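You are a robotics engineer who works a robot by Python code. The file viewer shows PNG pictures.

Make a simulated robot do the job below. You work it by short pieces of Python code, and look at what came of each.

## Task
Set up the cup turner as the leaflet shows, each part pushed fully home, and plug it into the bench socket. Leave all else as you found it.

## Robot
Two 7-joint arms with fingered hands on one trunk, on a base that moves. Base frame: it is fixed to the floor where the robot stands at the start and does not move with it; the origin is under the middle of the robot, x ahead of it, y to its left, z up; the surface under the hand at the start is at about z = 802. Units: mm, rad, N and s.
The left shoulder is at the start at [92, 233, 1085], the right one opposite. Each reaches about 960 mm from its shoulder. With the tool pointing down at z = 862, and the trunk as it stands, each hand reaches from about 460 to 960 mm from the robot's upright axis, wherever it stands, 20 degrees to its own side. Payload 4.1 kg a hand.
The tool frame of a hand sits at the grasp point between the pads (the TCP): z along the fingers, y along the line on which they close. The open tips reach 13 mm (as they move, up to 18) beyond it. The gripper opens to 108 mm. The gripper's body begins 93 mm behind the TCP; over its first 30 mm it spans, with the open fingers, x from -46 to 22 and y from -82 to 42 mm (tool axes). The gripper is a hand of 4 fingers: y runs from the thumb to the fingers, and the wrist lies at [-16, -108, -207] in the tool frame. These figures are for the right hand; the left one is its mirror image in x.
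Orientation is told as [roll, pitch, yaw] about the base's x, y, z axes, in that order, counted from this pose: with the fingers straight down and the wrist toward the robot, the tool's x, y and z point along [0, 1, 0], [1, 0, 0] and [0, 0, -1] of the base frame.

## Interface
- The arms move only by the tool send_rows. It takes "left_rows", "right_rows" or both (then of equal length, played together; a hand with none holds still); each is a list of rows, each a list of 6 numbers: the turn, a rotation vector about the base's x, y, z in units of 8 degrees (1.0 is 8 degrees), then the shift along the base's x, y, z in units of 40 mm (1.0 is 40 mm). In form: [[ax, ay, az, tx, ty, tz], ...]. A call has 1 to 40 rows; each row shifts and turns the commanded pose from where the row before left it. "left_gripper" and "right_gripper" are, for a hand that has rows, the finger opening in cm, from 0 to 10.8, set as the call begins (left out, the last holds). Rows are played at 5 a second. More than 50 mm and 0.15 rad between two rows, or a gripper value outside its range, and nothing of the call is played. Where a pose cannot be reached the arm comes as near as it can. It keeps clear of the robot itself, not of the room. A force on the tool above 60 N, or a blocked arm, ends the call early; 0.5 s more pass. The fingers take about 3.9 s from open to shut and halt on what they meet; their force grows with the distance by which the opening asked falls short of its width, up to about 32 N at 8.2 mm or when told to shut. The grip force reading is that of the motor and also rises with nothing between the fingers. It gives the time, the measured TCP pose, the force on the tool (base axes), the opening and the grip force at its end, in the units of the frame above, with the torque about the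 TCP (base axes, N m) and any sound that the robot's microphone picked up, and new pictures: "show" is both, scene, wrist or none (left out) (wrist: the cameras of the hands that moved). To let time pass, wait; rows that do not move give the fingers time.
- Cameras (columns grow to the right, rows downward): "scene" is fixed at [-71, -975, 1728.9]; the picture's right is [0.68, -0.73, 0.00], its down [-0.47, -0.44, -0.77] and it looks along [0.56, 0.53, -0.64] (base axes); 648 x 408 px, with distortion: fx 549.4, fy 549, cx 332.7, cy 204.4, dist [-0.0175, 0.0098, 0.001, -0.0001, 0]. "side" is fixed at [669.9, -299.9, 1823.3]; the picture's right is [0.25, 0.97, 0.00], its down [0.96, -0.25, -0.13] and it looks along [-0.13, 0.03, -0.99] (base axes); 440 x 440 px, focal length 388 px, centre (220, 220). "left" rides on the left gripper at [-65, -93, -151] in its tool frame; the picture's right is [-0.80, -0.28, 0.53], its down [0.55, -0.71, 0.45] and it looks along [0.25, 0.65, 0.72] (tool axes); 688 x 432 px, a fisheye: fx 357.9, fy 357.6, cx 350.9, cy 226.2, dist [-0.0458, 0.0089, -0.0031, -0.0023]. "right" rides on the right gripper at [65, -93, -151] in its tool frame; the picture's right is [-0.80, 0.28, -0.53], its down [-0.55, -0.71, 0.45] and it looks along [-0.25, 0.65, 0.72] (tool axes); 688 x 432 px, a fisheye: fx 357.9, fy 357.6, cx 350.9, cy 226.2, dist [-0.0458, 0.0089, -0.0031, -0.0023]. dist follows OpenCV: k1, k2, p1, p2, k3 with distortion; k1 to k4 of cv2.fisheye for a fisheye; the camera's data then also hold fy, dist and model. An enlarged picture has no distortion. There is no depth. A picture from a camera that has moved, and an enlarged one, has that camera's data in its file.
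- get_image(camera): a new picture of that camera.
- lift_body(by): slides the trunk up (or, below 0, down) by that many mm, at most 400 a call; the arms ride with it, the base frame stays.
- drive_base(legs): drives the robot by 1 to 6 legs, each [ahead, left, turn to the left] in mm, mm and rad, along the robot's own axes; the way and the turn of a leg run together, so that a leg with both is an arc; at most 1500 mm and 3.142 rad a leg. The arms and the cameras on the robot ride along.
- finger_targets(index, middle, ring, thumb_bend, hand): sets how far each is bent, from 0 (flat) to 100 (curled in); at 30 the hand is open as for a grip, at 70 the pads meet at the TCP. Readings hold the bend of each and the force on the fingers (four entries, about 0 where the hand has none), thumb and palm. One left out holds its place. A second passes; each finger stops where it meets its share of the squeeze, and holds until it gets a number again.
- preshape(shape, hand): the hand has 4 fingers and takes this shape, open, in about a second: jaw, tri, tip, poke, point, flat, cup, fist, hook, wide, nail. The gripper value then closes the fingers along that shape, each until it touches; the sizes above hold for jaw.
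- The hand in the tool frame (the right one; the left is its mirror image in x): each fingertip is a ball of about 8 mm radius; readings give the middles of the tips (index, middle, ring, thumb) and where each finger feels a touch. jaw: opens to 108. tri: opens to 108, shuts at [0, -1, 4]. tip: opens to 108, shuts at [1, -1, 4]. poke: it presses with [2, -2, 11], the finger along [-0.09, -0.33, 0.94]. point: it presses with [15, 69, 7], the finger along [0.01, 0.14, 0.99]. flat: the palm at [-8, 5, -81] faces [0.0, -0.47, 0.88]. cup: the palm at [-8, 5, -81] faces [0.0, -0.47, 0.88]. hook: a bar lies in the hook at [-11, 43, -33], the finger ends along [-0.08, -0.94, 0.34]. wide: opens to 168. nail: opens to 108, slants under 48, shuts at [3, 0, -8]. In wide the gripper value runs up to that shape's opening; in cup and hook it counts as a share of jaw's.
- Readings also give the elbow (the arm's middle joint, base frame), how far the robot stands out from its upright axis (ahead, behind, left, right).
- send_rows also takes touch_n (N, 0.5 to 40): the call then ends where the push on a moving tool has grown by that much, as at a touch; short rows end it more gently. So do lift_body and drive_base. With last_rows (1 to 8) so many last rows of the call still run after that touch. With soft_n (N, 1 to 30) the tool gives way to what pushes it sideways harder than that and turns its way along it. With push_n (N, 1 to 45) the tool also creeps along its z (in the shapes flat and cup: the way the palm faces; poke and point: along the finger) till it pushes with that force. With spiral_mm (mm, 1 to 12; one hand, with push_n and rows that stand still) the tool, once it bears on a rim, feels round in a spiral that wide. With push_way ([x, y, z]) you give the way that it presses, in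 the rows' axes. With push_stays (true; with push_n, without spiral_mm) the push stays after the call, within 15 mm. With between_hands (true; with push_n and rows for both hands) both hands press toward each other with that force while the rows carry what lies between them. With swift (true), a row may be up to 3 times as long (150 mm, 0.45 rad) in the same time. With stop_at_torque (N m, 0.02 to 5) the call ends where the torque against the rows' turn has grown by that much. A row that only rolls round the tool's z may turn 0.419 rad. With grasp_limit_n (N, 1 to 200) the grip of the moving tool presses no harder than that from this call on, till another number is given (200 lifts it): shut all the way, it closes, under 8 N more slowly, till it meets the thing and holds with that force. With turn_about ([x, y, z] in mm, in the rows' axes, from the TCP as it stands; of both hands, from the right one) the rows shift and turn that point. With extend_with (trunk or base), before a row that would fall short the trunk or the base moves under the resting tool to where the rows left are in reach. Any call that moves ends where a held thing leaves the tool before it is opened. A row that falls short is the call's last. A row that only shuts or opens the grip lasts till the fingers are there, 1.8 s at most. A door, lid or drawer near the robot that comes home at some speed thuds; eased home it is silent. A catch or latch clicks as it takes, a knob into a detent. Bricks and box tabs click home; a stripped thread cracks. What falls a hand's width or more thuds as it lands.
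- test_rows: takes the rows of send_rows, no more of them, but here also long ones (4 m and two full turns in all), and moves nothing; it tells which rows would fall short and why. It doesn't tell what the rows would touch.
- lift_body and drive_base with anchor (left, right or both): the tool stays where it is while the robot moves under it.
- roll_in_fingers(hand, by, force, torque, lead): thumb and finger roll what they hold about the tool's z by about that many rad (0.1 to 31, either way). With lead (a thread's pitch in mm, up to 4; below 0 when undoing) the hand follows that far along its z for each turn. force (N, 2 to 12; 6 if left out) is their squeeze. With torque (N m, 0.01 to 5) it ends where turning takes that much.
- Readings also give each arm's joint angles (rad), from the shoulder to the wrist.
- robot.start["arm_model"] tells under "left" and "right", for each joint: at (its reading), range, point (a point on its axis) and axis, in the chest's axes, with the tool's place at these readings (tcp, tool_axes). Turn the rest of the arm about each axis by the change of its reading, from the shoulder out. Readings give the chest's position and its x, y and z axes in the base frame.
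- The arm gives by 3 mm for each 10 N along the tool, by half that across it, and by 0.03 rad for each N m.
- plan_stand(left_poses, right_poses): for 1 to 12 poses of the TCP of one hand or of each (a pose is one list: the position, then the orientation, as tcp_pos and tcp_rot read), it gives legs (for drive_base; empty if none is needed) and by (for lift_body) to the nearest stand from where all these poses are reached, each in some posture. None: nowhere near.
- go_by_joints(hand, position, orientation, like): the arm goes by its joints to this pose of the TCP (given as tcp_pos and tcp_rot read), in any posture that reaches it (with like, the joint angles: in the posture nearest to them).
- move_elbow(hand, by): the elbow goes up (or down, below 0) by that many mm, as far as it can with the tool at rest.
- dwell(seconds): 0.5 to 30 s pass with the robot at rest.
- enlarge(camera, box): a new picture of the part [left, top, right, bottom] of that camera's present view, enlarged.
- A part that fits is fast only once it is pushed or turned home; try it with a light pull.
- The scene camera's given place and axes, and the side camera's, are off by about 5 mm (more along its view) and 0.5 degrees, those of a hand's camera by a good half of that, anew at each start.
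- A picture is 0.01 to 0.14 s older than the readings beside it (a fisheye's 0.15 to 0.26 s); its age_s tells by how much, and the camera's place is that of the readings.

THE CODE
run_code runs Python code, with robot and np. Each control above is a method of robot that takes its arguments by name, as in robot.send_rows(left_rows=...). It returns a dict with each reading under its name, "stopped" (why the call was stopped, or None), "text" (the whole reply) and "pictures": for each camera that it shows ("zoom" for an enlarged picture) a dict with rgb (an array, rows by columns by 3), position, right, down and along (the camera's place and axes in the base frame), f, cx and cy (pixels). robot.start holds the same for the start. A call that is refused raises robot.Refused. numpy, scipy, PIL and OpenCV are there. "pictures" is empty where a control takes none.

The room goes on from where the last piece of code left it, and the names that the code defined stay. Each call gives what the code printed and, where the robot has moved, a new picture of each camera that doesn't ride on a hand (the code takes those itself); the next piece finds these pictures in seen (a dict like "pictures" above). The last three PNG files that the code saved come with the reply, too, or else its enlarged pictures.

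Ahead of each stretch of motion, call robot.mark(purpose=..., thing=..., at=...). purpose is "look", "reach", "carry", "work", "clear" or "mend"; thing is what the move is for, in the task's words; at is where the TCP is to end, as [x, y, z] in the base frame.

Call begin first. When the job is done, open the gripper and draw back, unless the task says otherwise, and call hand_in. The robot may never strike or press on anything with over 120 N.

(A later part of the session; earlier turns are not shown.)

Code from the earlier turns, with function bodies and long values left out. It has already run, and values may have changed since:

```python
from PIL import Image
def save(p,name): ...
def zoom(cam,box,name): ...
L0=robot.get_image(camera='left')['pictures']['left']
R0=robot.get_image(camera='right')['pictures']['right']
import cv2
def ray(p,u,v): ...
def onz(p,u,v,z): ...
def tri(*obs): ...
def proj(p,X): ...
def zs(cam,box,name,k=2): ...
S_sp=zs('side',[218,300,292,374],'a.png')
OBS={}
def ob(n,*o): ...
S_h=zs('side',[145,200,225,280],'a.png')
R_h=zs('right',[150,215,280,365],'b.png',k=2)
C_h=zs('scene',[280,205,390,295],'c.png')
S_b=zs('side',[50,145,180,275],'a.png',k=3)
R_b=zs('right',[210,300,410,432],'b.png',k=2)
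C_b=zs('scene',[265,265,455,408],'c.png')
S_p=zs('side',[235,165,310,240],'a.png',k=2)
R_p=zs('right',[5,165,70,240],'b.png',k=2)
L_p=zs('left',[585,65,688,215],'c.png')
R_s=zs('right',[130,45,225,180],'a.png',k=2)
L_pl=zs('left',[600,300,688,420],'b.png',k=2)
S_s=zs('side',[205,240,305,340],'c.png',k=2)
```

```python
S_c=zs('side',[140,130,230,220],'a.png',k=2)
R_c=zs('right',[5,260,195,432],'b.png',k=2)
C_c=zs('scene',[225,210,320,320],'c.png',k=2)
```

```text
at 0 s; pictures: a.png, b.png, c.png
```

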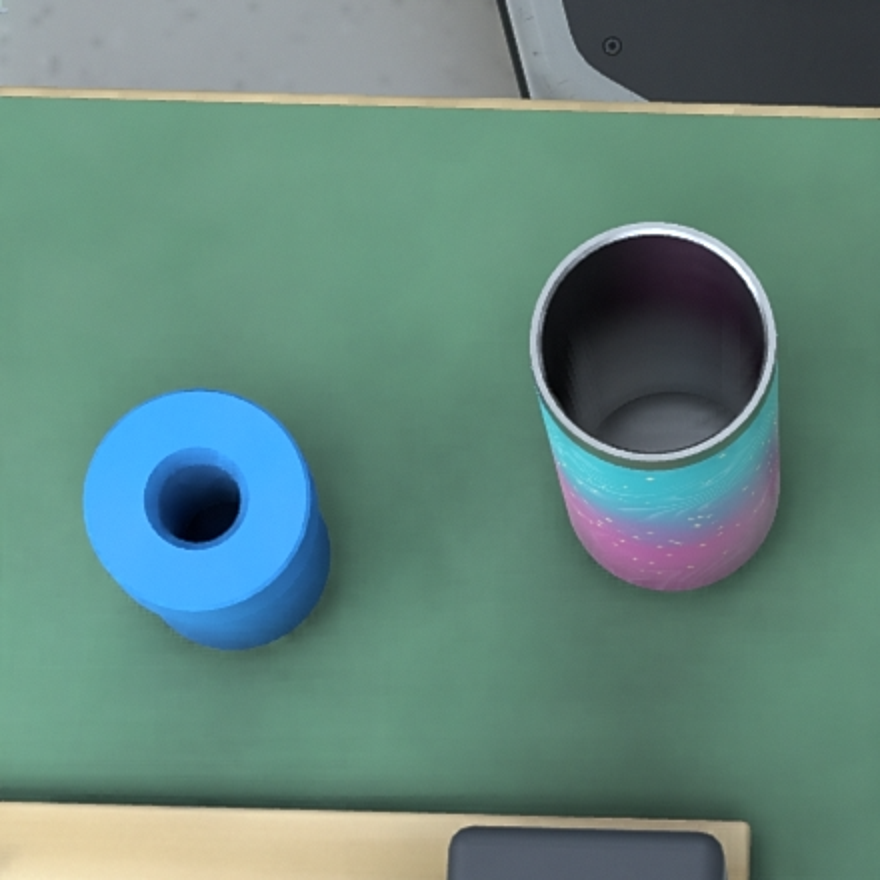

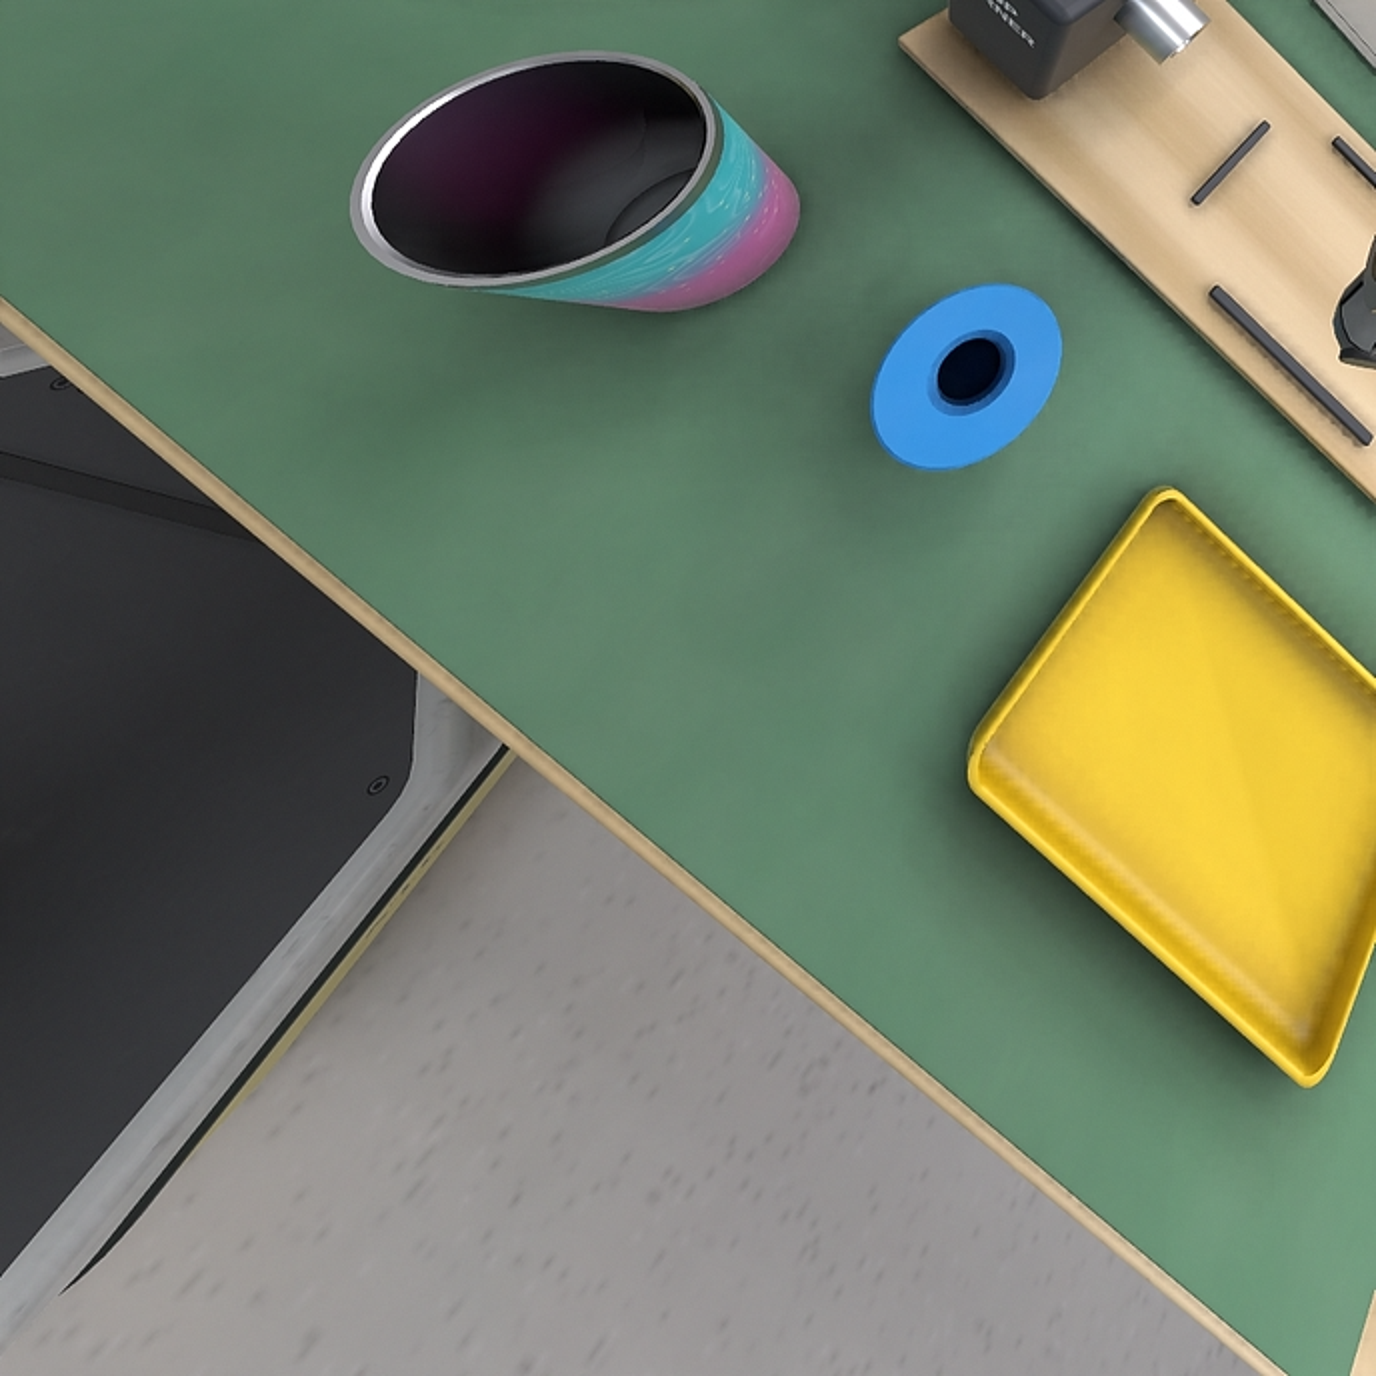

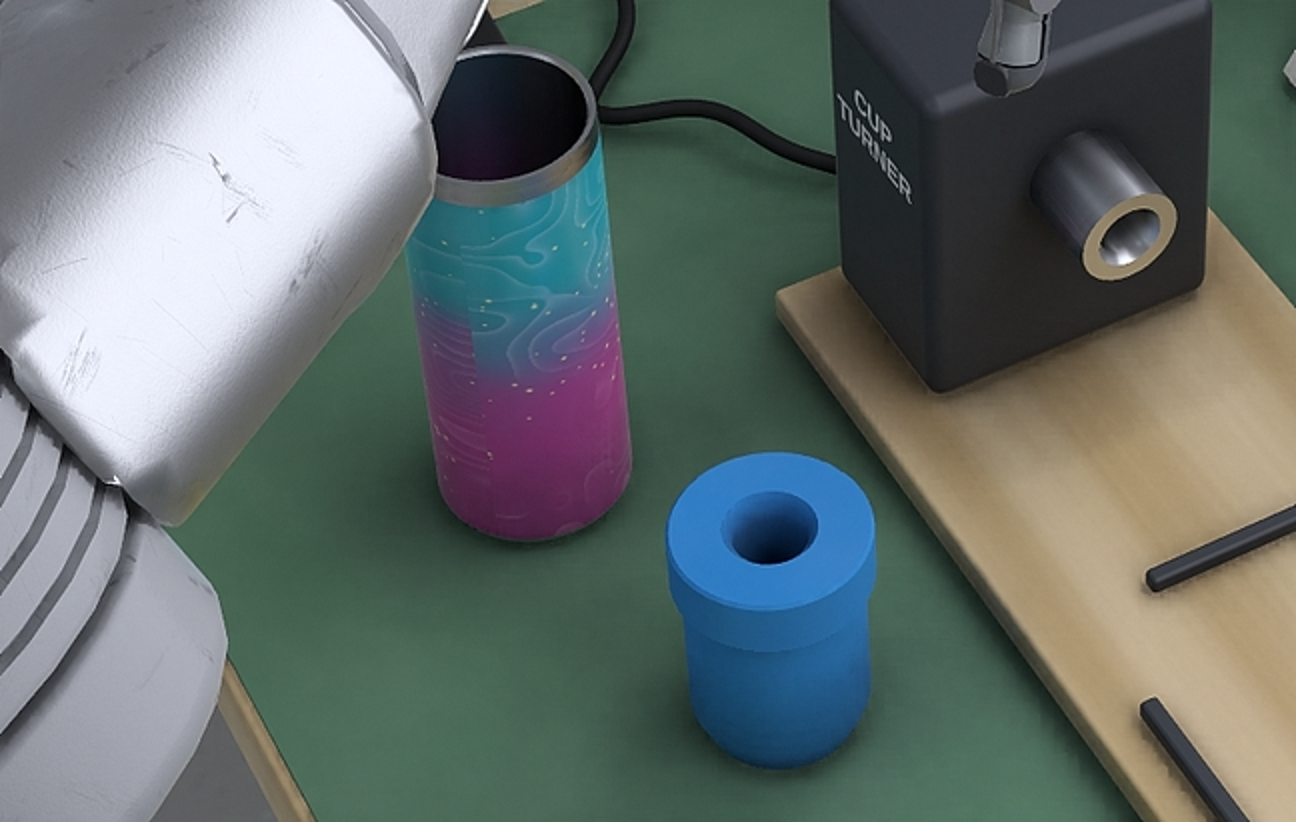

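```python
for n in list(globals()):
    v=globals()[n]
    if isinstance(v,dict) and 'rgb' in v and n[:2] in('S_','R_','L_','C_'):
        v['cam']={'S':'side','R':'right','L':'left','C':'scene'}[n[0]]
L0['cam']='left';R0['cam']='right'
_zs=zs
def zs(cam,box,name,k=2):
    q=_zs(cam,box,name,k); q['cam']=cam; return q
ob('hole+',(R_s,536.5,725),(L_p,523,927))
ob('hole-',(R_s,629.5,820),(L_p,677,876))
ob('pin_up',(S_p,404,249),(R_p,316,831),(L_pl,1207,484))
ob('pin_lo',(R_p,404,911),(L_pl,1142,467))
ob('mint_far',(S_p,720,683),(R_p,961,186),(L_pl,529,104))
ob('teal_near',(S_p,707,82),(L_pl,881,698))
ob('board_n+',(S_h,789,155),(C_h,234,403),(R_c,898,37))
ob('foam_top',(S_c,196,499),(C_c,770,528),(R_c,970,373))
ob('leaf5',(S_s,97,456),(L_p,1024,710),(C_h,881,133))
from scipy.optimize import least_squares
from scipy.spatial.transform import Rotation as Rot
CAMS=['side','scene','right','left']
CAL={c:np.zeros(6) for c in CAMS}
_ray=ray; _proj=proj
def fix(p,cal=None):
    e=(cal or CAL)[p['cam']]
    M=np.stack([p['right'],p['down'],p['along']],1)
    M2=M@Rot.from_rotvec(e[3:]).as_matrix()
    q=dict(p); q['position']=np.array(p['position'])+M@e[:3]
    q['right'],q['down'],q['along']=M2.T
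    return q
def ray(p,u,v): return _ray(fix(p),u,v)
def proj(p,X): return _proj(fix(p),X)
SAMEZ=[['board_n+','board_n-','board_f-'],['rail1_near','rail1_far','rail2_near','rail2_far','railF_+','railF_-','railN_+','railN_-'],['B_n-','B_n+','B_f+','B_f-','A_n-','A_n+','A_f+','A_f-'],['hole+','hole-']]
KNOWN={}
def bundle(verbose=True):
    names=list(OBS)
    X0=np.array([tri(*OBS[n])[0] if len(OBS[n])>1 else KNOWN[n][0] for n in names])
    def res(x):
        cal={c:x[6*i:6*i+6]*np.array([1,1,1,1e-3,1e-3,1e-3]) for i,c in enumerate(CAMS)}
        X=x[24:].reshape(-1,3); r=[]
        for i,c in enumerate(CAMS):
            s=np.array([3,3,5,5,5,5.]) if i<2 else np.array([1.8,1.8,2.5,3,3,3.])
            r+=list(x[6*i:6*i+6]/s)
        for n,P in zip(names,X):
            for p,u,v in OBS[n]:
                o,d=_ray(fix(p,cal),u,v); w=P-o
                sg=0.15+0.0003*np.linalg.norm(w)
                if p['cam'] in('left','right'): sg+=0.1
                r+=list((w-d*(w@d))/sg)
            if n in KNOWN: r+=list((P-KNOWN[n][0])/KNOWN[n][1])
        for g in SAMEZ:
            z=np.array([X[names.index(n)][2] for n in g]); r+=list((z-z.mean())/0.4)
        return np.array(r)
    x0=np.concatenate([np.concatenate([CAL[c]/np.array([1,1,1,1e-3,1e-3,1e-3]) for c in CAMS]),X0.ravel()])
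    s=least_squares(res,x0,loss='soft_l1',f_scale=2)
    for i,c in enumerate(CAMS):
        CAL[c]=s.x[6*i:6*i+6]*np.array([1,1,1,1e-3,1e-3,1e-3]); print(c,s.x[6*i:6*i+6])
    PT={}
    for n,P in zip(names,s.x[24:].reshape(-1,3)):
        PT[n]=P
        if verbose: print(n,P,[round(float(np.linalg.norm(np.cross(P-ray(p,u,v)[0],ray(p,u,v)[1]))),1) for p,u,v in OBS[n]])
    return PT
PT=bundle()
```

```text
hole+ [ 697.5 -188.8  887.7] [0.4, 0.4]
hole- [ 692.3 -207.1  887.6] [0.3, 0.3]
pin_up [ 488.4 -118.2  828.8] [2.0, 0.6, 2.0]
pin_lo [ 489.3 -117.9  809.3] [1.0, 1.0]
mint_far [597.8 -73.8 815.7] [1.0, 0.9, 1.4]
teal_near [465.  -39.  811.4] [1.9, 1.9]
board_n+ [ 523.3 -273.2  828.8] [2.3, 4.6, 4.3]
foam_top [ 418.7 -387.6  892.7] [0.5, 3.4, 3.0]
leaf5 [ 719.4 -320.5  818.7] [4.2, 5.7, 7.4]
side [ 1.4 -0.5  2.3 -2.8 -0.3 -0.4]
scene [ -0.6   0.   -1.1  -9.5  -4.  -11.3]
right [ 0.5  0.2  1.5 -2.9  0.   1.7]
left [-0.3 -0.1 -0.9 -0.4  0.6  0.6]
B_n- [ 887.5 -277.5  826.8] [0.2, 0.1, 0.3]
B_n+ [ 892.2 -262.2  826.8] [0.4, 0.2, 0.2]
B_f+ [ 902.  -265.   826.7] [0.1, 0.1, 0.1]
B_f- [ 897.3 -280.3  826.7] [0.2, 0.1, 0.2]
A_n- [ 828.6 -260.   826.7] [0.1, 0.1]
A_n+ [ 833.2 -244.7  826.7] [0.2, 0.2]
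A_f+ [ 842.8 -247.4  826.6] [0.1, 0.0, 0.1]
A_f- [ 838.2 -262.7  826.7] [0.2, 0.1, 0.1]
hub [ 561.8 -387.3  886.9] [0.3, 0.2, 0.2]
rail1_near [ 516.3 -439.9  816.4] [0.5, 0.4, 0.3]
rail1_far [ 572.9 -456.2  816.4] [0.0, 0.2, 0.4]
board_n+ [ 523.7 -270.2  809.9] [0.5, 0.3, 0.2]
rail2_near [ 461.9 -628.8  816.1] [0.1, 0.1, 0.2]
rail2_far [ 518.3 -644.9  816.2] [0.2, 0.2, 0.3]
railF_+ [ 585.  -500.3  816.1] [0.3, 0.2, 0.2]
railF_- [ 551.7 -614.6  816.2] [0.1, 0.1]
railN_+ [ 482.5 -471.   816.2] [0.2, 0.2, 0.2]
railN_- [ 449.7 -585.   816. ] [0.3, 0.7]
board_f- [ 549.  -682.6  809.9] [0.2, 0.1, 0.3]
board_n- [ 415.2 -644.5  809.7] [0.2, 0.2]
foam_top [ 416.8 -387.5  876.4] [0.3, 0.5, 0.5]
hole+ [ 697.8 -190.5  886.5] [0.1, 0.1]
hole- [ 692.5 -208.8  886.5] [0.0, 0.0]
pin_up [ 489.2 -118.5  827.9] [0.3, 0.1, 0.1]
pin_lo [ 489.1 -118.7  808.9] [0.0, 0.0]
mint_far [598.7 -74.  813.7] [0.6, 0.3, 0.2]
teal_near [466.4 -39.2 813.4] [0.2, 0.1]
leaf5 [ 718.2 -321.7  810.4] [0.2, 0.1, 0.2]
at 0 s; pictures: none, as the robot has not moved
```

```python
d=PT['board_n+']-PT['board_n-']; TH=-np.arctan2(d[0],d[1]); print(np.degrees(TH))
d=(PT['rail1_near']+PT['rail1_far']-PT['rail2_near']-PT['rail2_far']); print(np.degrees(-np.arctan2(d[0],d[1])))
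U=np.array([np.cos(TH),np.sin(TH),0]);V=np.array([-np.sin(TH),np.cos(TH),0]);Z=np.array([0,0,1.])
MB=np.stack([U,V,Z],1)
def B(X): return np.array(X,float)@MB
def W(*b): 
    b=np.array(b[0] if len(b)==1 else b,float); return b@MB.T
for n in PT: print(n,B(PT[n]))
print('tray corners',[B(tri(*o)[0]) for o in [((C_b,412,381),(R_c,1165,492)),((C_b,183,492),(R_c,972,772),(S_b,778,117)),((R_c,1312,1080),(S_b,80,100)),((C_b,691,792),(S_b,55,438))]])
print('cup top',B(tri((S_c,653,342),(C_c,498,118))[0]))
print('table edge',B(onz(S_c,0,86,799)),B(onz(S_c,879,107,799)))
print('spindle ends',B(onz(S_sp,430,103,813)),B(onz(S_sp,413,834,813)), 'dia',B(onz(S_sp,371,520,813)),B(onz(S_sp,471,520,813)),B(onz(S_sp,377,770,813)),B(onz(S_sp,453,770,813)))
S0=dict(robot.start['pictures']['side']);S0['cam']='side'
C0=dict(robot.start['pictures']['scene']);C0['cam']='scene'
print('leaflet top',B(tri((S0,213,380),(C0,417,117))[0]),B(tri((S0,-4,361),(C0,550,227))[0]),B(tri((S0,58,277),(C0,460,344))[0]))
print('motor top',B(tri((S_h,455,165),(C_h,432,178),(R_h,372,440))[0]),B(onz(S_h,436,610,925)),B(onz(S_h,748,615,925)),B(onz(S_h,758,172,925)))
print('socket top',B(tri((S_s,338,308),(R_s,936,765),(L_p,1140,458))[0]),B(tri((S_s,712,484),(R_s,695,218),(L_p,122,657))[0]))
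print('far edge',B(onz(S0,250,387,799)))
```

```text
-16.160868136305485
-16.105232227078993
B_n- [929.6 -19.5 826.8]
B_n+ [929.9  -3.5 826.8]
B_f+ [940.1  -3.5 826.7]
B_f- [939.9 -19.4 826.7]
A_n- [868.3 -19.1 826.7]
A_n+ [868.4  -3.1 826.7]
A_f+ [878.3  -3.  826.6]
A_f- [878.2 -19.  826.7]
hub [ 647.4 -215.6  886.9]
rail1_near [ 618.4 -278.8  816.4]
rail1_far [ 677.2 -278.7  816.4]
board_n+ [ 578.2 -113.7  809.9]
rail2_near [ 618.7 -475.4  816.1]
rail2_far [ 677.3 -475.2  816.2]
railF_+ [ 701.1 -317.7  816.1]
railF_- [ 700.9 -436.8  816.2]
railN_+ [ 594.5 -318.1  816.2]
railN_- [ 594.7 -436.7  816. ]
board_f- [ 717.3 -502.8  809.9]
board_n- [ 578.2 -503.5  809.7]
foam_top [ 508.1 -256.2  876.4]
hole+ [723.3  11.3 886.5]
hole- [723.3  -7.7 886.5]
pin_up [502.9  22.3 827.9]
pin_lo [502.9  22.1 808.9]
mint_far [595.6  95.5 813.7]
teal_near [458.9  92.2 813.4]
leaf5 [ 779.3 -109.1  810.4]
tray corners [array([ 522.3, -359.4,  817.3]), array([ 431.2, -360.2,  817.3]), array([ 427.6, -548.3,  804.2]), array([ 521.9, -540.7,  818.5])]
cup top [ 484.5 -138.8  947.4]
table edge [ 374.3 -329.8  799. ] [373.1 -83.9 799. ]
spindle ends [818.6 -10.8 813. ] [968.9 -11.7 813. ] dia [905.4 -21.8 813. ] [904.8  -0.6 813. ] [956.2 -19.5 813. ] [955.8  -3.5 813. ]
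leaflet top [ 926.7 -106.3 1062.5] [ 910.2 -522.5 1056.3] [ 754.6 -519.5  807.3]
motor top [ 601.1 -182.   933.3] [ 693. -183.  925.] [ 692.1 -117.7  925. ] [ 598.4 -118.5  925. ]
socket top [734.4 -46.6 933.2] [774.9  49.3 932.9]
far edge [1013.3  -16.5  799. ]
at 0 s; pictures: none, as the robot has not moved
```

```python
def circ(c,r,axis,n=72):
    axis=np.array(axis,float);axis/=np.linalg.norm(axis)
    a=np.cross(axis,[0.3,0.5,0.81]);a/=np.linalg.norm(a);b=np.cross(axis,a)
    t=np.linspace(0,2*np.pi,n+1)
    return np.array(c)+r*(np.outer(np.cos(t),a)+np.outer(np.sin(t),b))
def over(p,curves,name,col=(255,0,0)):
    im=np.ascontiguousarray(p['rgb']).astype(np.uint8).copy()
    for c in curves:
        uv=proj(p,c); cv2.polylines(im,[np.round(uv*16).astype(np.int32)],False,col,1,cv2.LINE_AA,4)
    Image.fromarray(im).save(name)
def rect(cu,cv_,z,hu,hv,ang=0):
    c,s=np.cos(ang),np.sin(ang)
    return np.array([W(cu+c*a*hu-s*b*hv,cv_+s*a*hu+c*b*hv,z) for a,b in[(1,1),(1,-1),(-1,-1),(-1,1),(1,1)]])
cur=[circ(W(508.1,-256.2,876.4),28.5,Z),circ(W(508.1,-256.2,876.4),13,Z),circ(W(508.1,-256.2,856.4),29,Z),circ(W(508.1,-256.2,807),26,Z),circ(W(508.1,-256.2,799),22,Z),
     circ(W(484.5,-138.8,947.4),29,Z),circ(W(484.5,-138.8,947.4),27,Z),circ(W(484.5,-138.8,799),28,Z),rect(476.5,-450.5,818,48,93)]
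over(S_c,cur,'a.png');over(R_c,cur,'b.png');over(C_c,cur,'c.png')
```

```text
at 0 s; pictures: a.png, b.png, c.png
```

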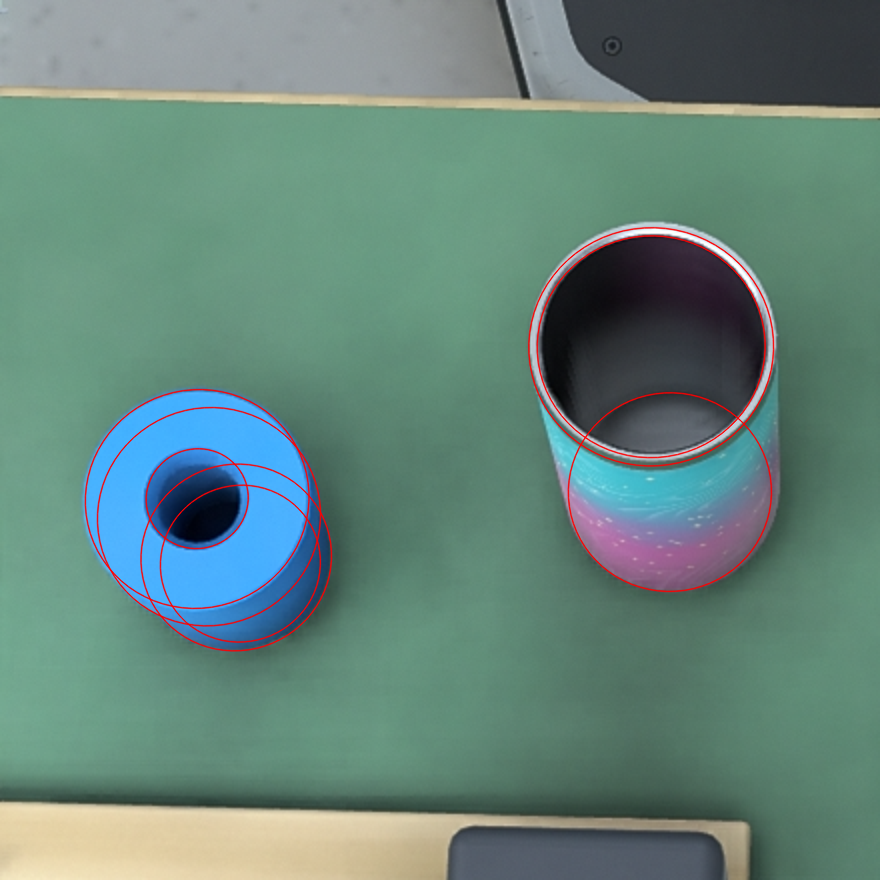

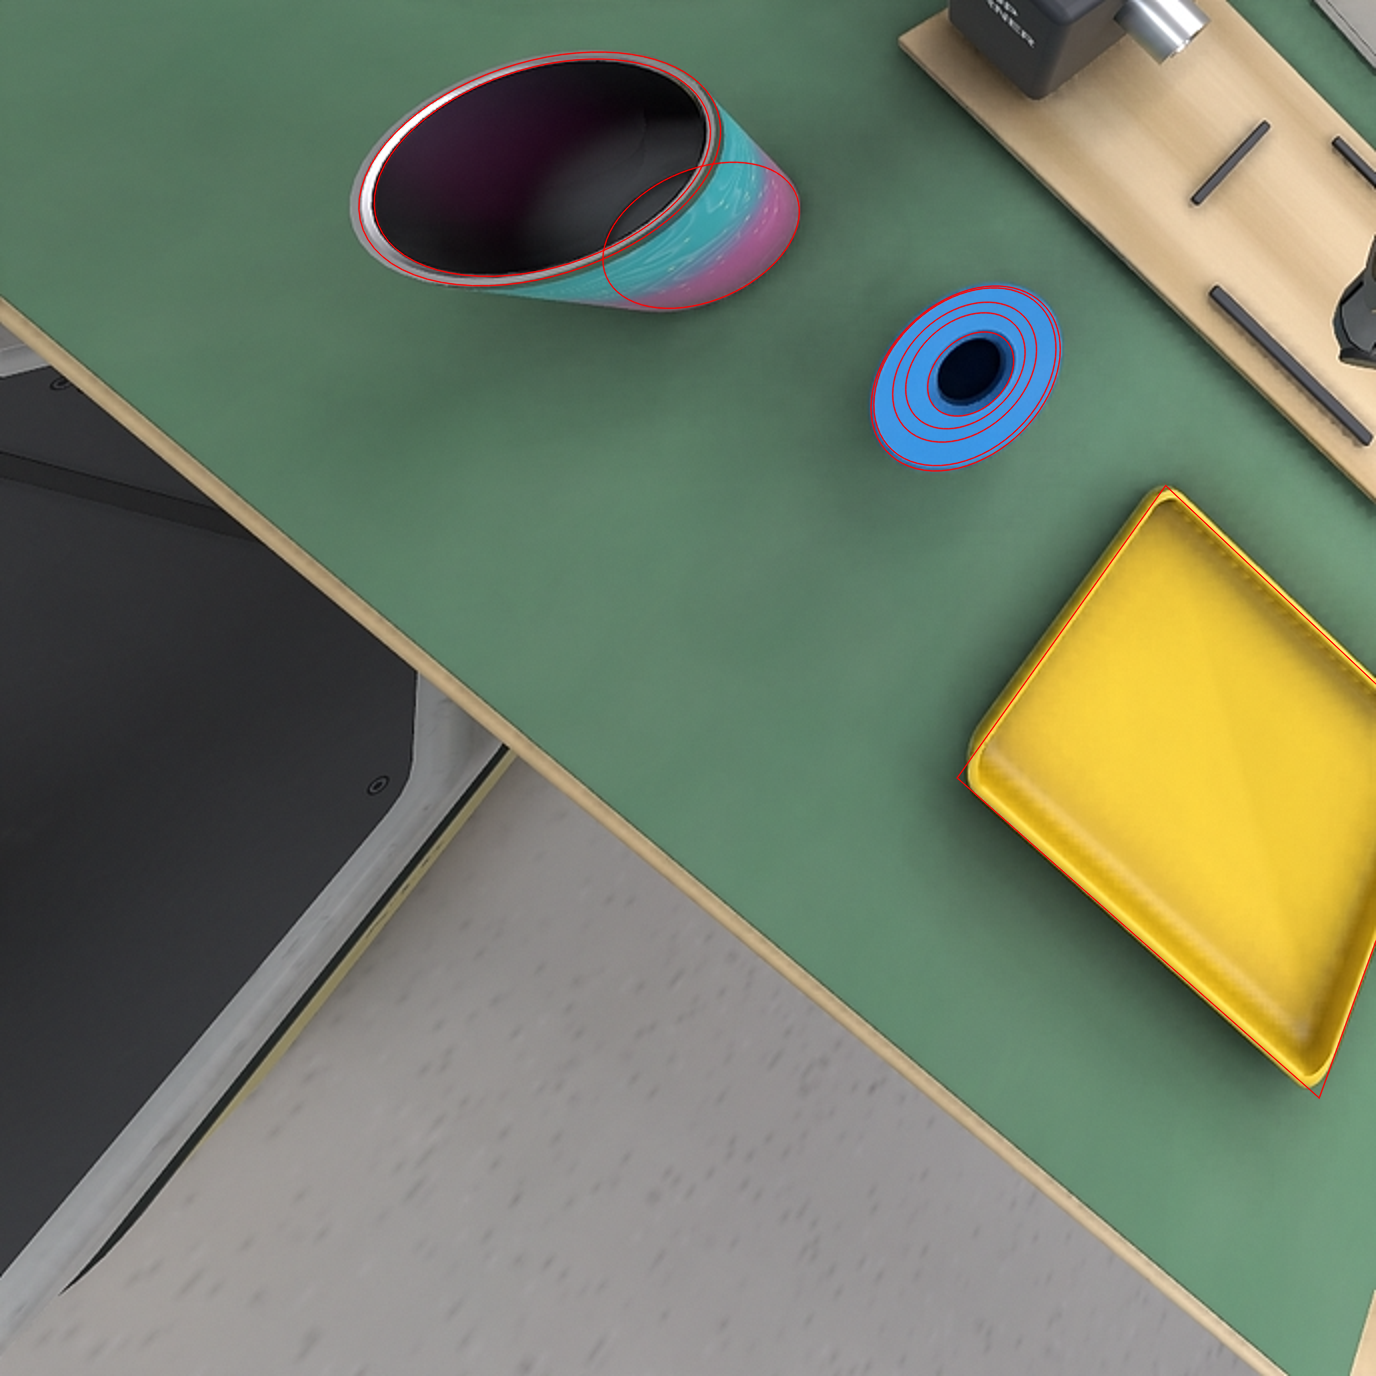

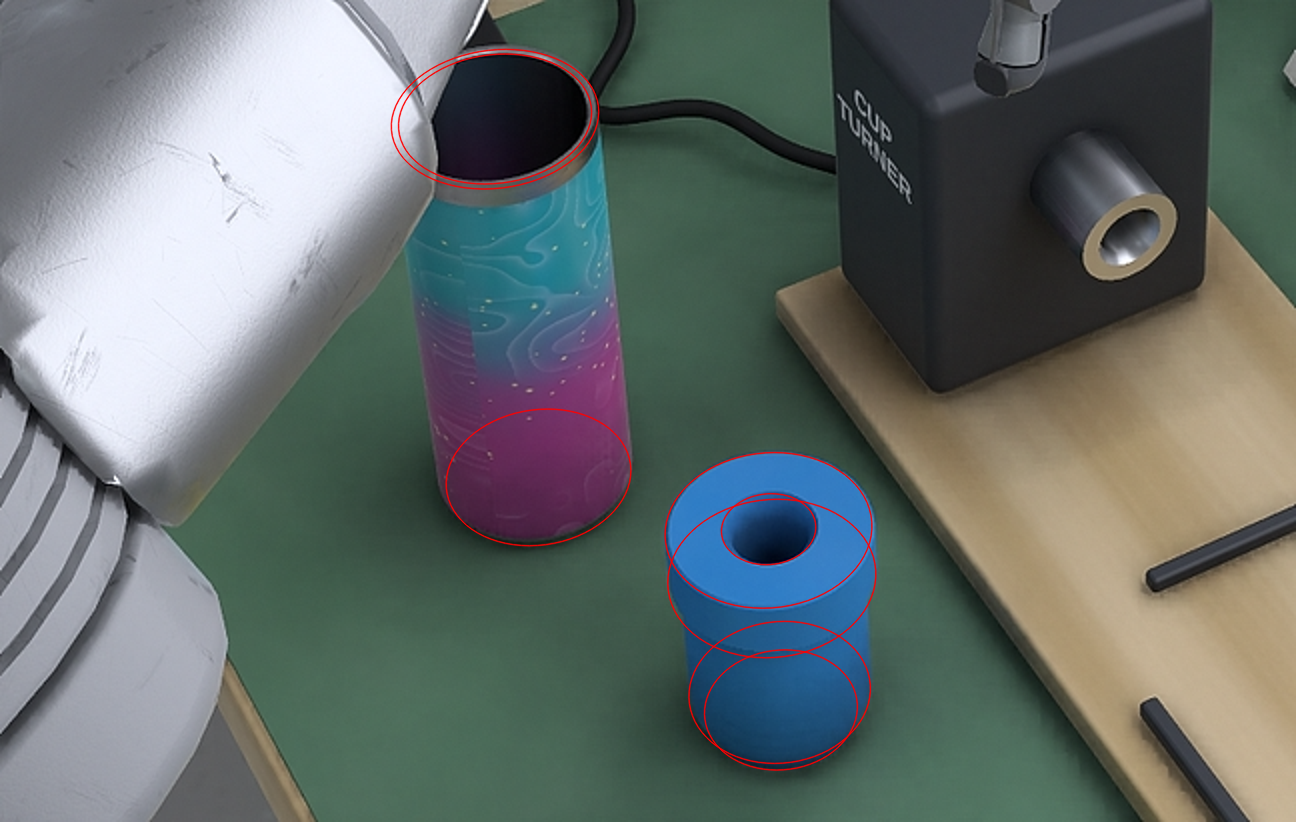

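```python
cur=[rect(476.5,-450.5,818,48,93),rect(647.8,-377.1,816.2,50.2,95.3)]
over(S_b,cur,'a.png');over(C_b,cur,'b.png')
p=zs('scene',[0,120,330,408],'c.png')
AM=robot.start['arm_model']
R0T=np.array([[0,1,0],[1,0,0],[0,0,-1.]]).T
def rpy2R(r): return Rot.from_euler('xyz',r).as_matrix()@R0T
def R2rpy(R): return Rot.from_matrix(R@R0T.T).as_euler('xyz')
def rot(ax,deg): 
    ax=np.array(ax,float); return Rot.from_rotvec(ax/np.linalg.norm(ax)*np.radians(deg)).as_matrix()
def rodr(a,t):
    K=np.array([[0,-a[2],a[1]],[a[2],0,-a[0]],[-a[1],a[0],0]]); return np.eye(3)+np.sin(t)*K+(1-np.cos(t))*K@K
ARM={h:dict(at=np.array(AM[h]['at']),rng=np.array(AM[h]['range']),pt=np.array(AM[h]['point']),ax=np.array([np.array(a)/np.linalg.norm(a) for a in AM[h]['axis']]),tcp=np.array(AM[h]['tcp']),R=np.array(AM[h]['tool_axes']).T) for h in AM}
def fk(h,q,chest):
    A=ARM[h]; t,R=chest[0].copy(),chest[1].copy(); P=[];AX=[]
    for i in range(7):
        P.append(R@A['pt'][i]+t);AX.append(R@A['ax'][i])
        Ri=rodr(A['ax'][i],q[i]-A['at'][i])
        t=t+R@(A['pt'][i]-Ri@A['pt'][i]); R=R@Ri
    return R@A['tcp']+t,R@A['R'],np.array(P),np.array(AX)
def ik(h,p,Rt,q0,chest,it=60,center=0.05):
    A=ARM[h];q=np.array(q0,float);lo,hi=A['rng'].T;mid=(lo+hi)/2;half=(hi-lo)/2
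    for k in range(it):
        x,R,P,AX=fk(h,q,chest)
        e=np.concatenate([(p-x)/300,Rot.from_matrix(Rt@R.T).as_rotvec()])
        J=np.concatenate([np.cross(AX,x-P).T/300,AX.T])
        Ji=J.T@np.linalg.inv(J@J.T+1e-3*np.eye(6))
        g=-((q-mid)/half)**5*center*(k<it-8)*4
        dq=Ji@e+(np.eye(7)-Ji@J)@g
        m=np.abs(dq).max()
        if m>0.3:dq*=0.3/m
        q=np.clip(q+dq,lo+0.03,hi-0.03)
    x,R,P,AX=fk(h,q,chest)
    return q,np.linalg.norm(p-x),np.degrees(np.linalg.norm(Rot.from_matrix(Rt@R.T).as_rotvec())),np.minimum(q-lo,hi-q).min(),P
def chest_at(u,v,head_deg,z=1064.8):
    return (W(u,v,z),rot(Z,head_deg+np.degrees(TH)))
ST=robot.start
def chest_now(): return (np.array(ST['chest position']),np.array(ST['chest axes']).T)
for h in('left','right'):
    x,R,P,AX=fk(h,ST[h+'_joint angles'],chest_now()); print(x,R2rpy(R)*1000,P[3],np.linalg.norm(P[3]-P[1]),np.linalg.norm(P[5]-P[3]),R.T@(P[5]-x),R.T@(P[6]-x))
RD=MB@R0T   # tool down, fingers toward bench's far side
```

```text
[ 667.2   71.6 1026.2] [-1.2 -3.1  2.4] [ 435.7  394.9 1140.4] 384.14941667515325 343.37184136324043 [  16.2 -108.2 -207. ] [  16.2  -75.1 -163.1]
[ 507.8 -437.8 1072.6] [ 1.5 -0.5 -0.2] [  73.1 -562.2 1273.1] 384.2252657044805 343.8623895183746 [ -16.1 -108.2 -207. ] [ -16.1  -75.1 -163. ]
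at 0 s; pictures: a.png, b.png, c.png
```

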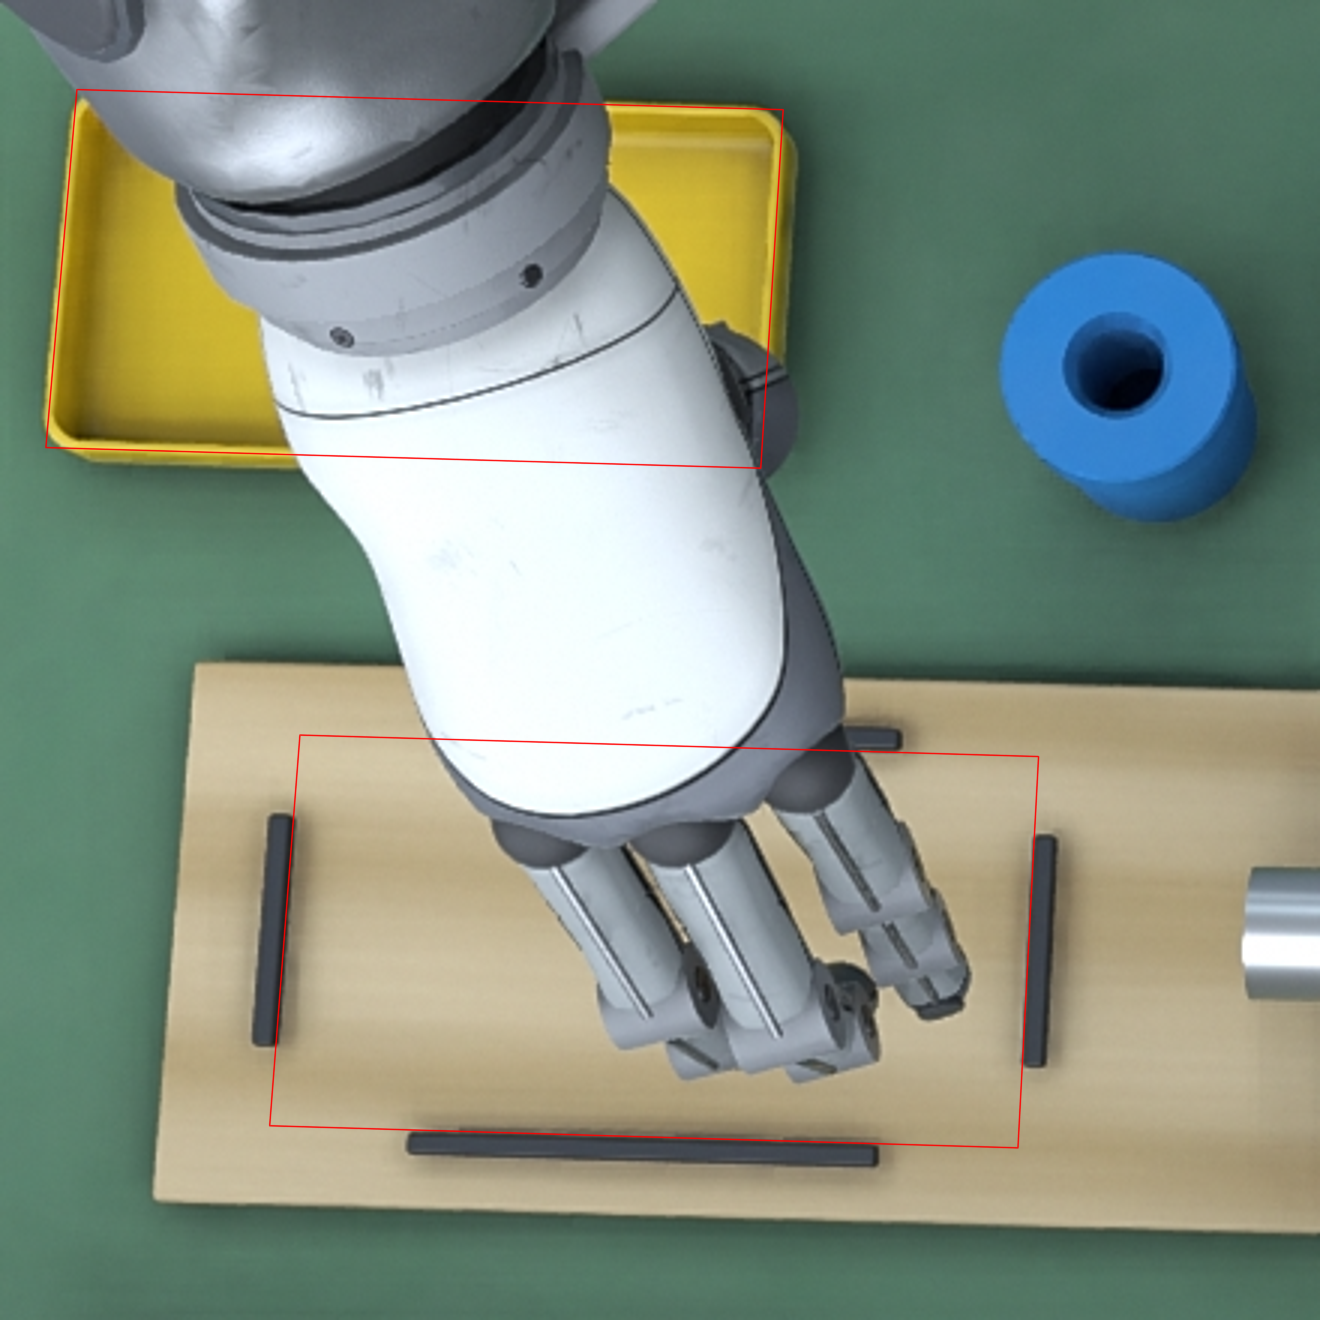

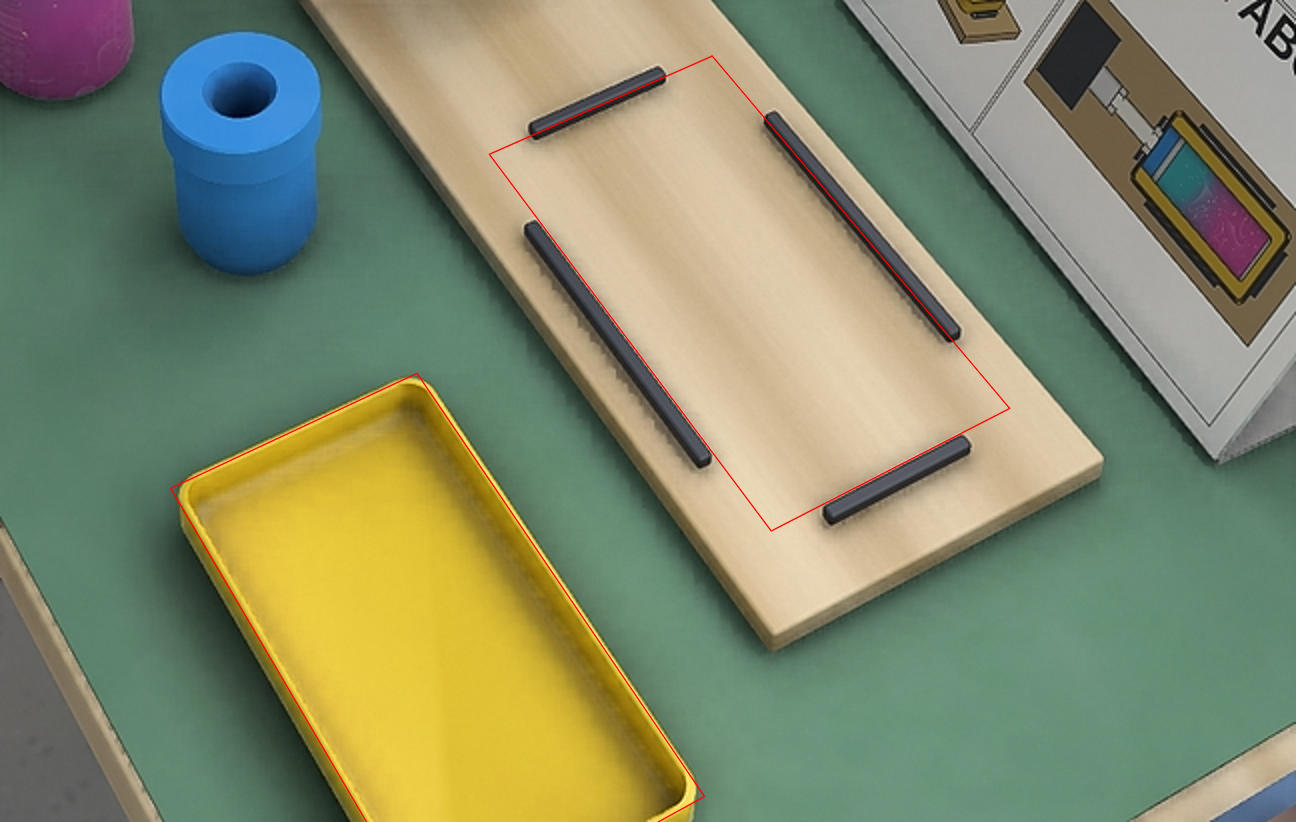

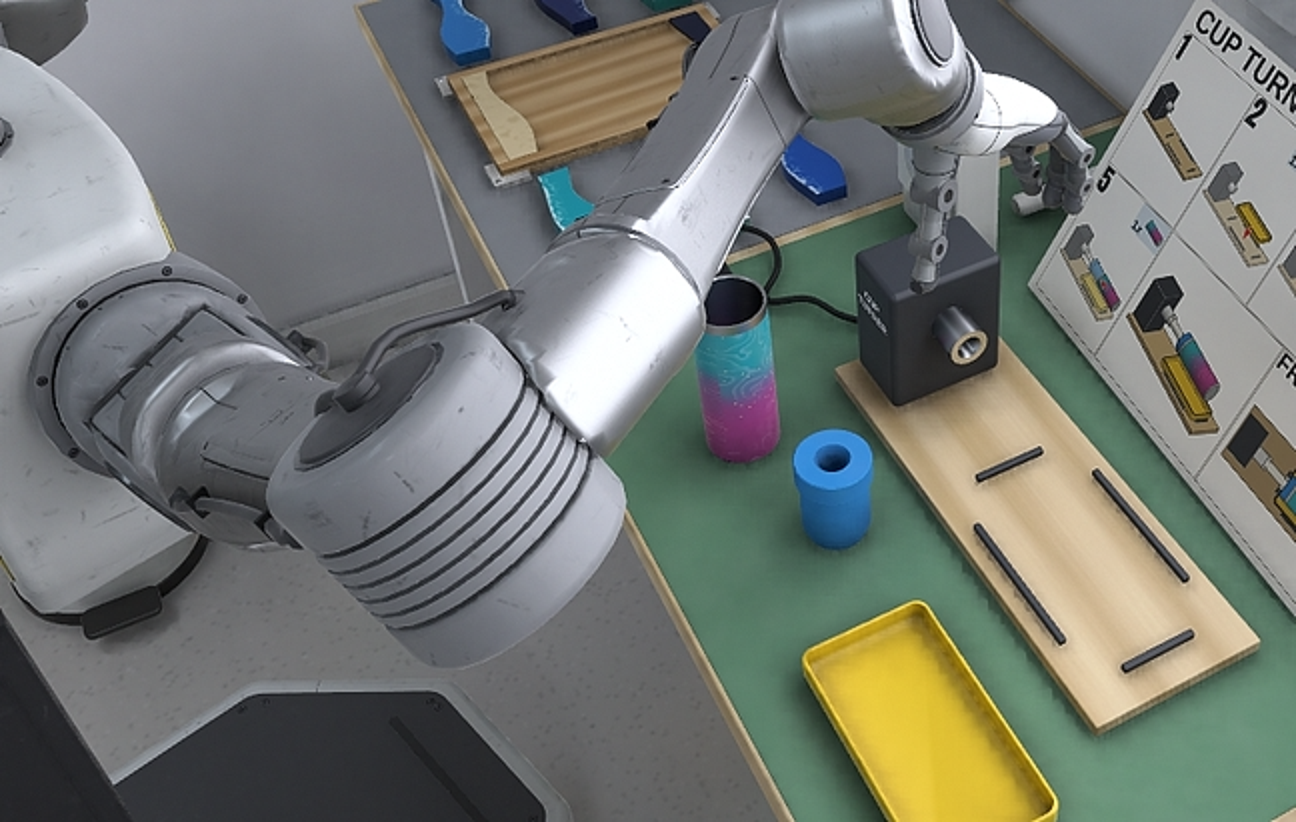

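```python
def Rxy(x,y):
    x=np.array(x,float);y=np.array(y,float);x/=np.linalg.norm(x);y=y-x*(x@y);y/=np.linalg.norm(y)
    return np.stack([x,y,np.cross(x,y)],1)
def side_grasp(az,tilt):  # right hand; tool z toward azimuth az (deg from U toward V), tilted down
    return rot(Z,az)@rot(V,tilt)@Rxy(Z,-V)
print(B(side_grasp(0,20).T)*10)
def plug_pick(a): return rot(V,a)@rot(Z,-90)@RD
RPL=np.stack([-U,Z,V],1)@np.stack([U,V,Z],1).T  # U->-U, V->Z, Z->V
print(np.linalg.det(RPL),B(plug_pick(20).T)*10,B((RPL@plug_pick(20)).T)*10)
poses={'right':[('tray',W(476.5,-441,815),RD),('trayP',W(647.8,-368,826),RD),('foam',W(508,-256,850),side_grasp(70,15)),('foamI',W(647,-315,887),rot(U,-15)@RD),('cup',W(484,-138,875),side_grasp(70,0)),('cupI',W(647,-450,887),RD)],
 'left':[('sp',W(904,-11,815),rot(Z,-90)@RD),('spI',W(647,-290,889),RD),('plug',W(532,22,835),plug_pick(20)),('plugI',W(700,15,886),RPL@plug_pick(20))]}
rs=np.random.RandomState(0)
def best(h,p,R,chest,n=6):
    out=[]
    for k in range(n):
        lo,hi=ARM[h]['rng'].T
        q0=ARM[h]['at'] if k==0 else lo+(hi-lo)*(0.15+0.7*rs.rand(7))
        q,e,ea,m,P=ik(h,p,R,q0,chest)
        out.append((e+ea*5>2,-m if e+ea*5<=2 else e+ea*5,q,B(P[3]),k))
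    out.sort(key=lambda t:t[:2]); return out
np.set_printoptions(precision=2,suppress=True,linewidth=160)
for st in [(0,0,16.16),(70,-150,0),(80,-200,0)]:
    print(st)
    for h in poses:
        for n,p,R in poses[h]:
            o=best(h,p,R,chest_at(*st))
            o0=[x for x in o if x[4]==0][0]
            print('  ',n,o0[0],round(o0[1],2),o0[2],o0[3].round(), '| best',o[0][0],round(o[0][1],2))
```

```text
[[  3.4  -0.    9.4]
 [ -0.  -10.   -0. ]
 [  9.4  -0.   -3.4]]
1.0 [[  9.4   0.   -3.4]
 [  0.  -10.   -0. ]
 [ -3.4   0.   -9.4]] [[ -9.4  -3.4   0. ]
 [ -0.   -0.  -10. ]
 [  3.4  -9.4   0. ]]
(0, 0, 16.16)
   tray False -0.18 [ 0.76  2.28 -1.76  2.34 -0.08 -0.28  1.98] [ 145. -538. 1262.] | best False -0.28
   trayP False -0.36 [ 0.18  1.82 -0.6   2.16  0.85 -0.75  1.27] [ 269. -559. 1148.] | best False -0.58
   foam True 47.18 [ 0.28  1.96 -1.28  2.48  1.94  0.9   0.77] [ 244. -557. 1186.] | best False -0.38
   foamI False -0.29 [-0.7   2.27  0.28  2.21  0.89 -0.86  1.53] [ 320. -469. 1271.] | best False -0.29
   cup True 394.56 [ 0.96  1.67 -2.09  2.29 -1.41 -1.19  2.97] [ 322. -541. 1117.] | best False -0.19
   cupI False -0.45 [ 0.42  2.06 -0.88  2.07  1.2  -0.51  0.99] [ 233. -542. 1231.] | best False -0.49
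   sp True 213.08 [ 1.57 -0.19 -0.81  0.18  1.62 -1.28 -1.28] [ 388.  150. 1047.] | best True 210.47
   spI True 88.79 [ 1.99 -0.37 -1.5   0.71  1.32 -1.18  1.4 ] [ 342.   43. 1130.] | best True 88.79
   plug False -0.65 [ 1.31  0.35 -1.02  1.49  1.91 -1.35 -0.43] [ 374.  371. 1001.] | best False -0.79
   plugI False -0.32 [ 0.95  0.19 -0.57  1.53  1.22 -1.27  2.68] [326. 343. 868.] | best False -0.41
(70, -150, 0)
   tray True 239.06 [ 0.15  1.54 -0.58  2.48  0.51 -1.32  1.43] [ 187. -768. 1043.] | best True 107.14
   trayP True 80.41 [-1.12  2.54  0.77  2.2   0.65 -0.74  1.98] [ 354. -633. 1249.] | best False -0.48
   foam True 39.16 [-0.12  0.78 -0.68  2.48 -0.26 -0.66  2.17] [ 119. -644.  780.] | best True 6.09
   foamI True 167.61 [-1.12  2.54  1.09  2.24  1.   -1.19  1.73] [ 355. -626. 1257.] | best False -0.18
   cup False -0.09 [-0.19  0.3  -0.85  2.42 -0.49 -0.58  2.06] [  83. -479.  696.] | best False -0.14
   cupI False -0.1 [-0.89  2.47  0.56  2.21  0.85 -0.59  1.71] [ 314. -642. 1283.] | best False -0.19
   sp True 43.4 [ 1.49  0.29 -0.68  0.19  1.59 -1.5  -1.44] [ 541.   64. 1071.] | best True 39.52
   spI False -0.58 [ 1.79  0.39 -1.59  1.89  1.08 -1.42  1.97] [ 533.   61. 1171.] | best False -0.58
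   plug False -0.42 [ 0.94  1.13 -0.83  2.09  2.04 -1.27 -0.41] [ 389.  386. 1015.] | best False -0.42
   plugI False -0.29 [ 0.77  1.21 -0.77  2.06  1.73 -0.76  2.72] [342. 415. 999.] | best False -0.82
(80, -200, 0)
   tray True 278.85 [ 0.27  1.25 -0.68  2.48  0.46 -1.68  1.4 ] [ 241. -790.  941.] | best True 136.45
   trayP True 141.38 [-1.12  2.54  0.85  2.24  0.67 -0.84  2.05] [ 365. -681. 1251.] | best False -0.46
   foam True 45.01 [-0.06  0.63 -0.81  2.48 -0.34 -0.8   2.1 ] [ 144. -645.  742.] | best True 45.01
   foamI True 237.19 [-1.12  2.54  1.16  2.26  1.04 -1.26  1.82] [ 365. -675. 1259.] | best False -0.2
   cup False -0.15 [-0.19  0.17 -0.95  2.36 -0.6  -0.61  2.03] [  90. -478.  688.] | best False -0.17
   cupI False -0.03 [-0.93  2.53  0.66  2.27  0.84 -0.68  1.81] [ 344. -673. 1285.] | best False -0.46
   sp True 32.47 [ 1.44  0.38 -0.66  0.28  1.59 -1.54 -1.45] [ 551.   53. 1062.] | best True 32.47
   spI False -0.47 [ 1.76  0.51 -1.59  2.04  1.04 -1.44  1.99] [ 542.   61. 1172.] | best False -0.48
   plug False -0.42 [ 0.87  1.23 -0.77  2.09  2.11 -1.31 -0.51] [ 365.  362. 1025.] | best False -0.42
   plugI False -0.48 [ 0.76  1.34 -0.79  2.03  1.94 -0.73  2.52] [ 324.  385. 1033.] | best False -0.5
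at 0 s; pictures: none, as the robot has not moved
```

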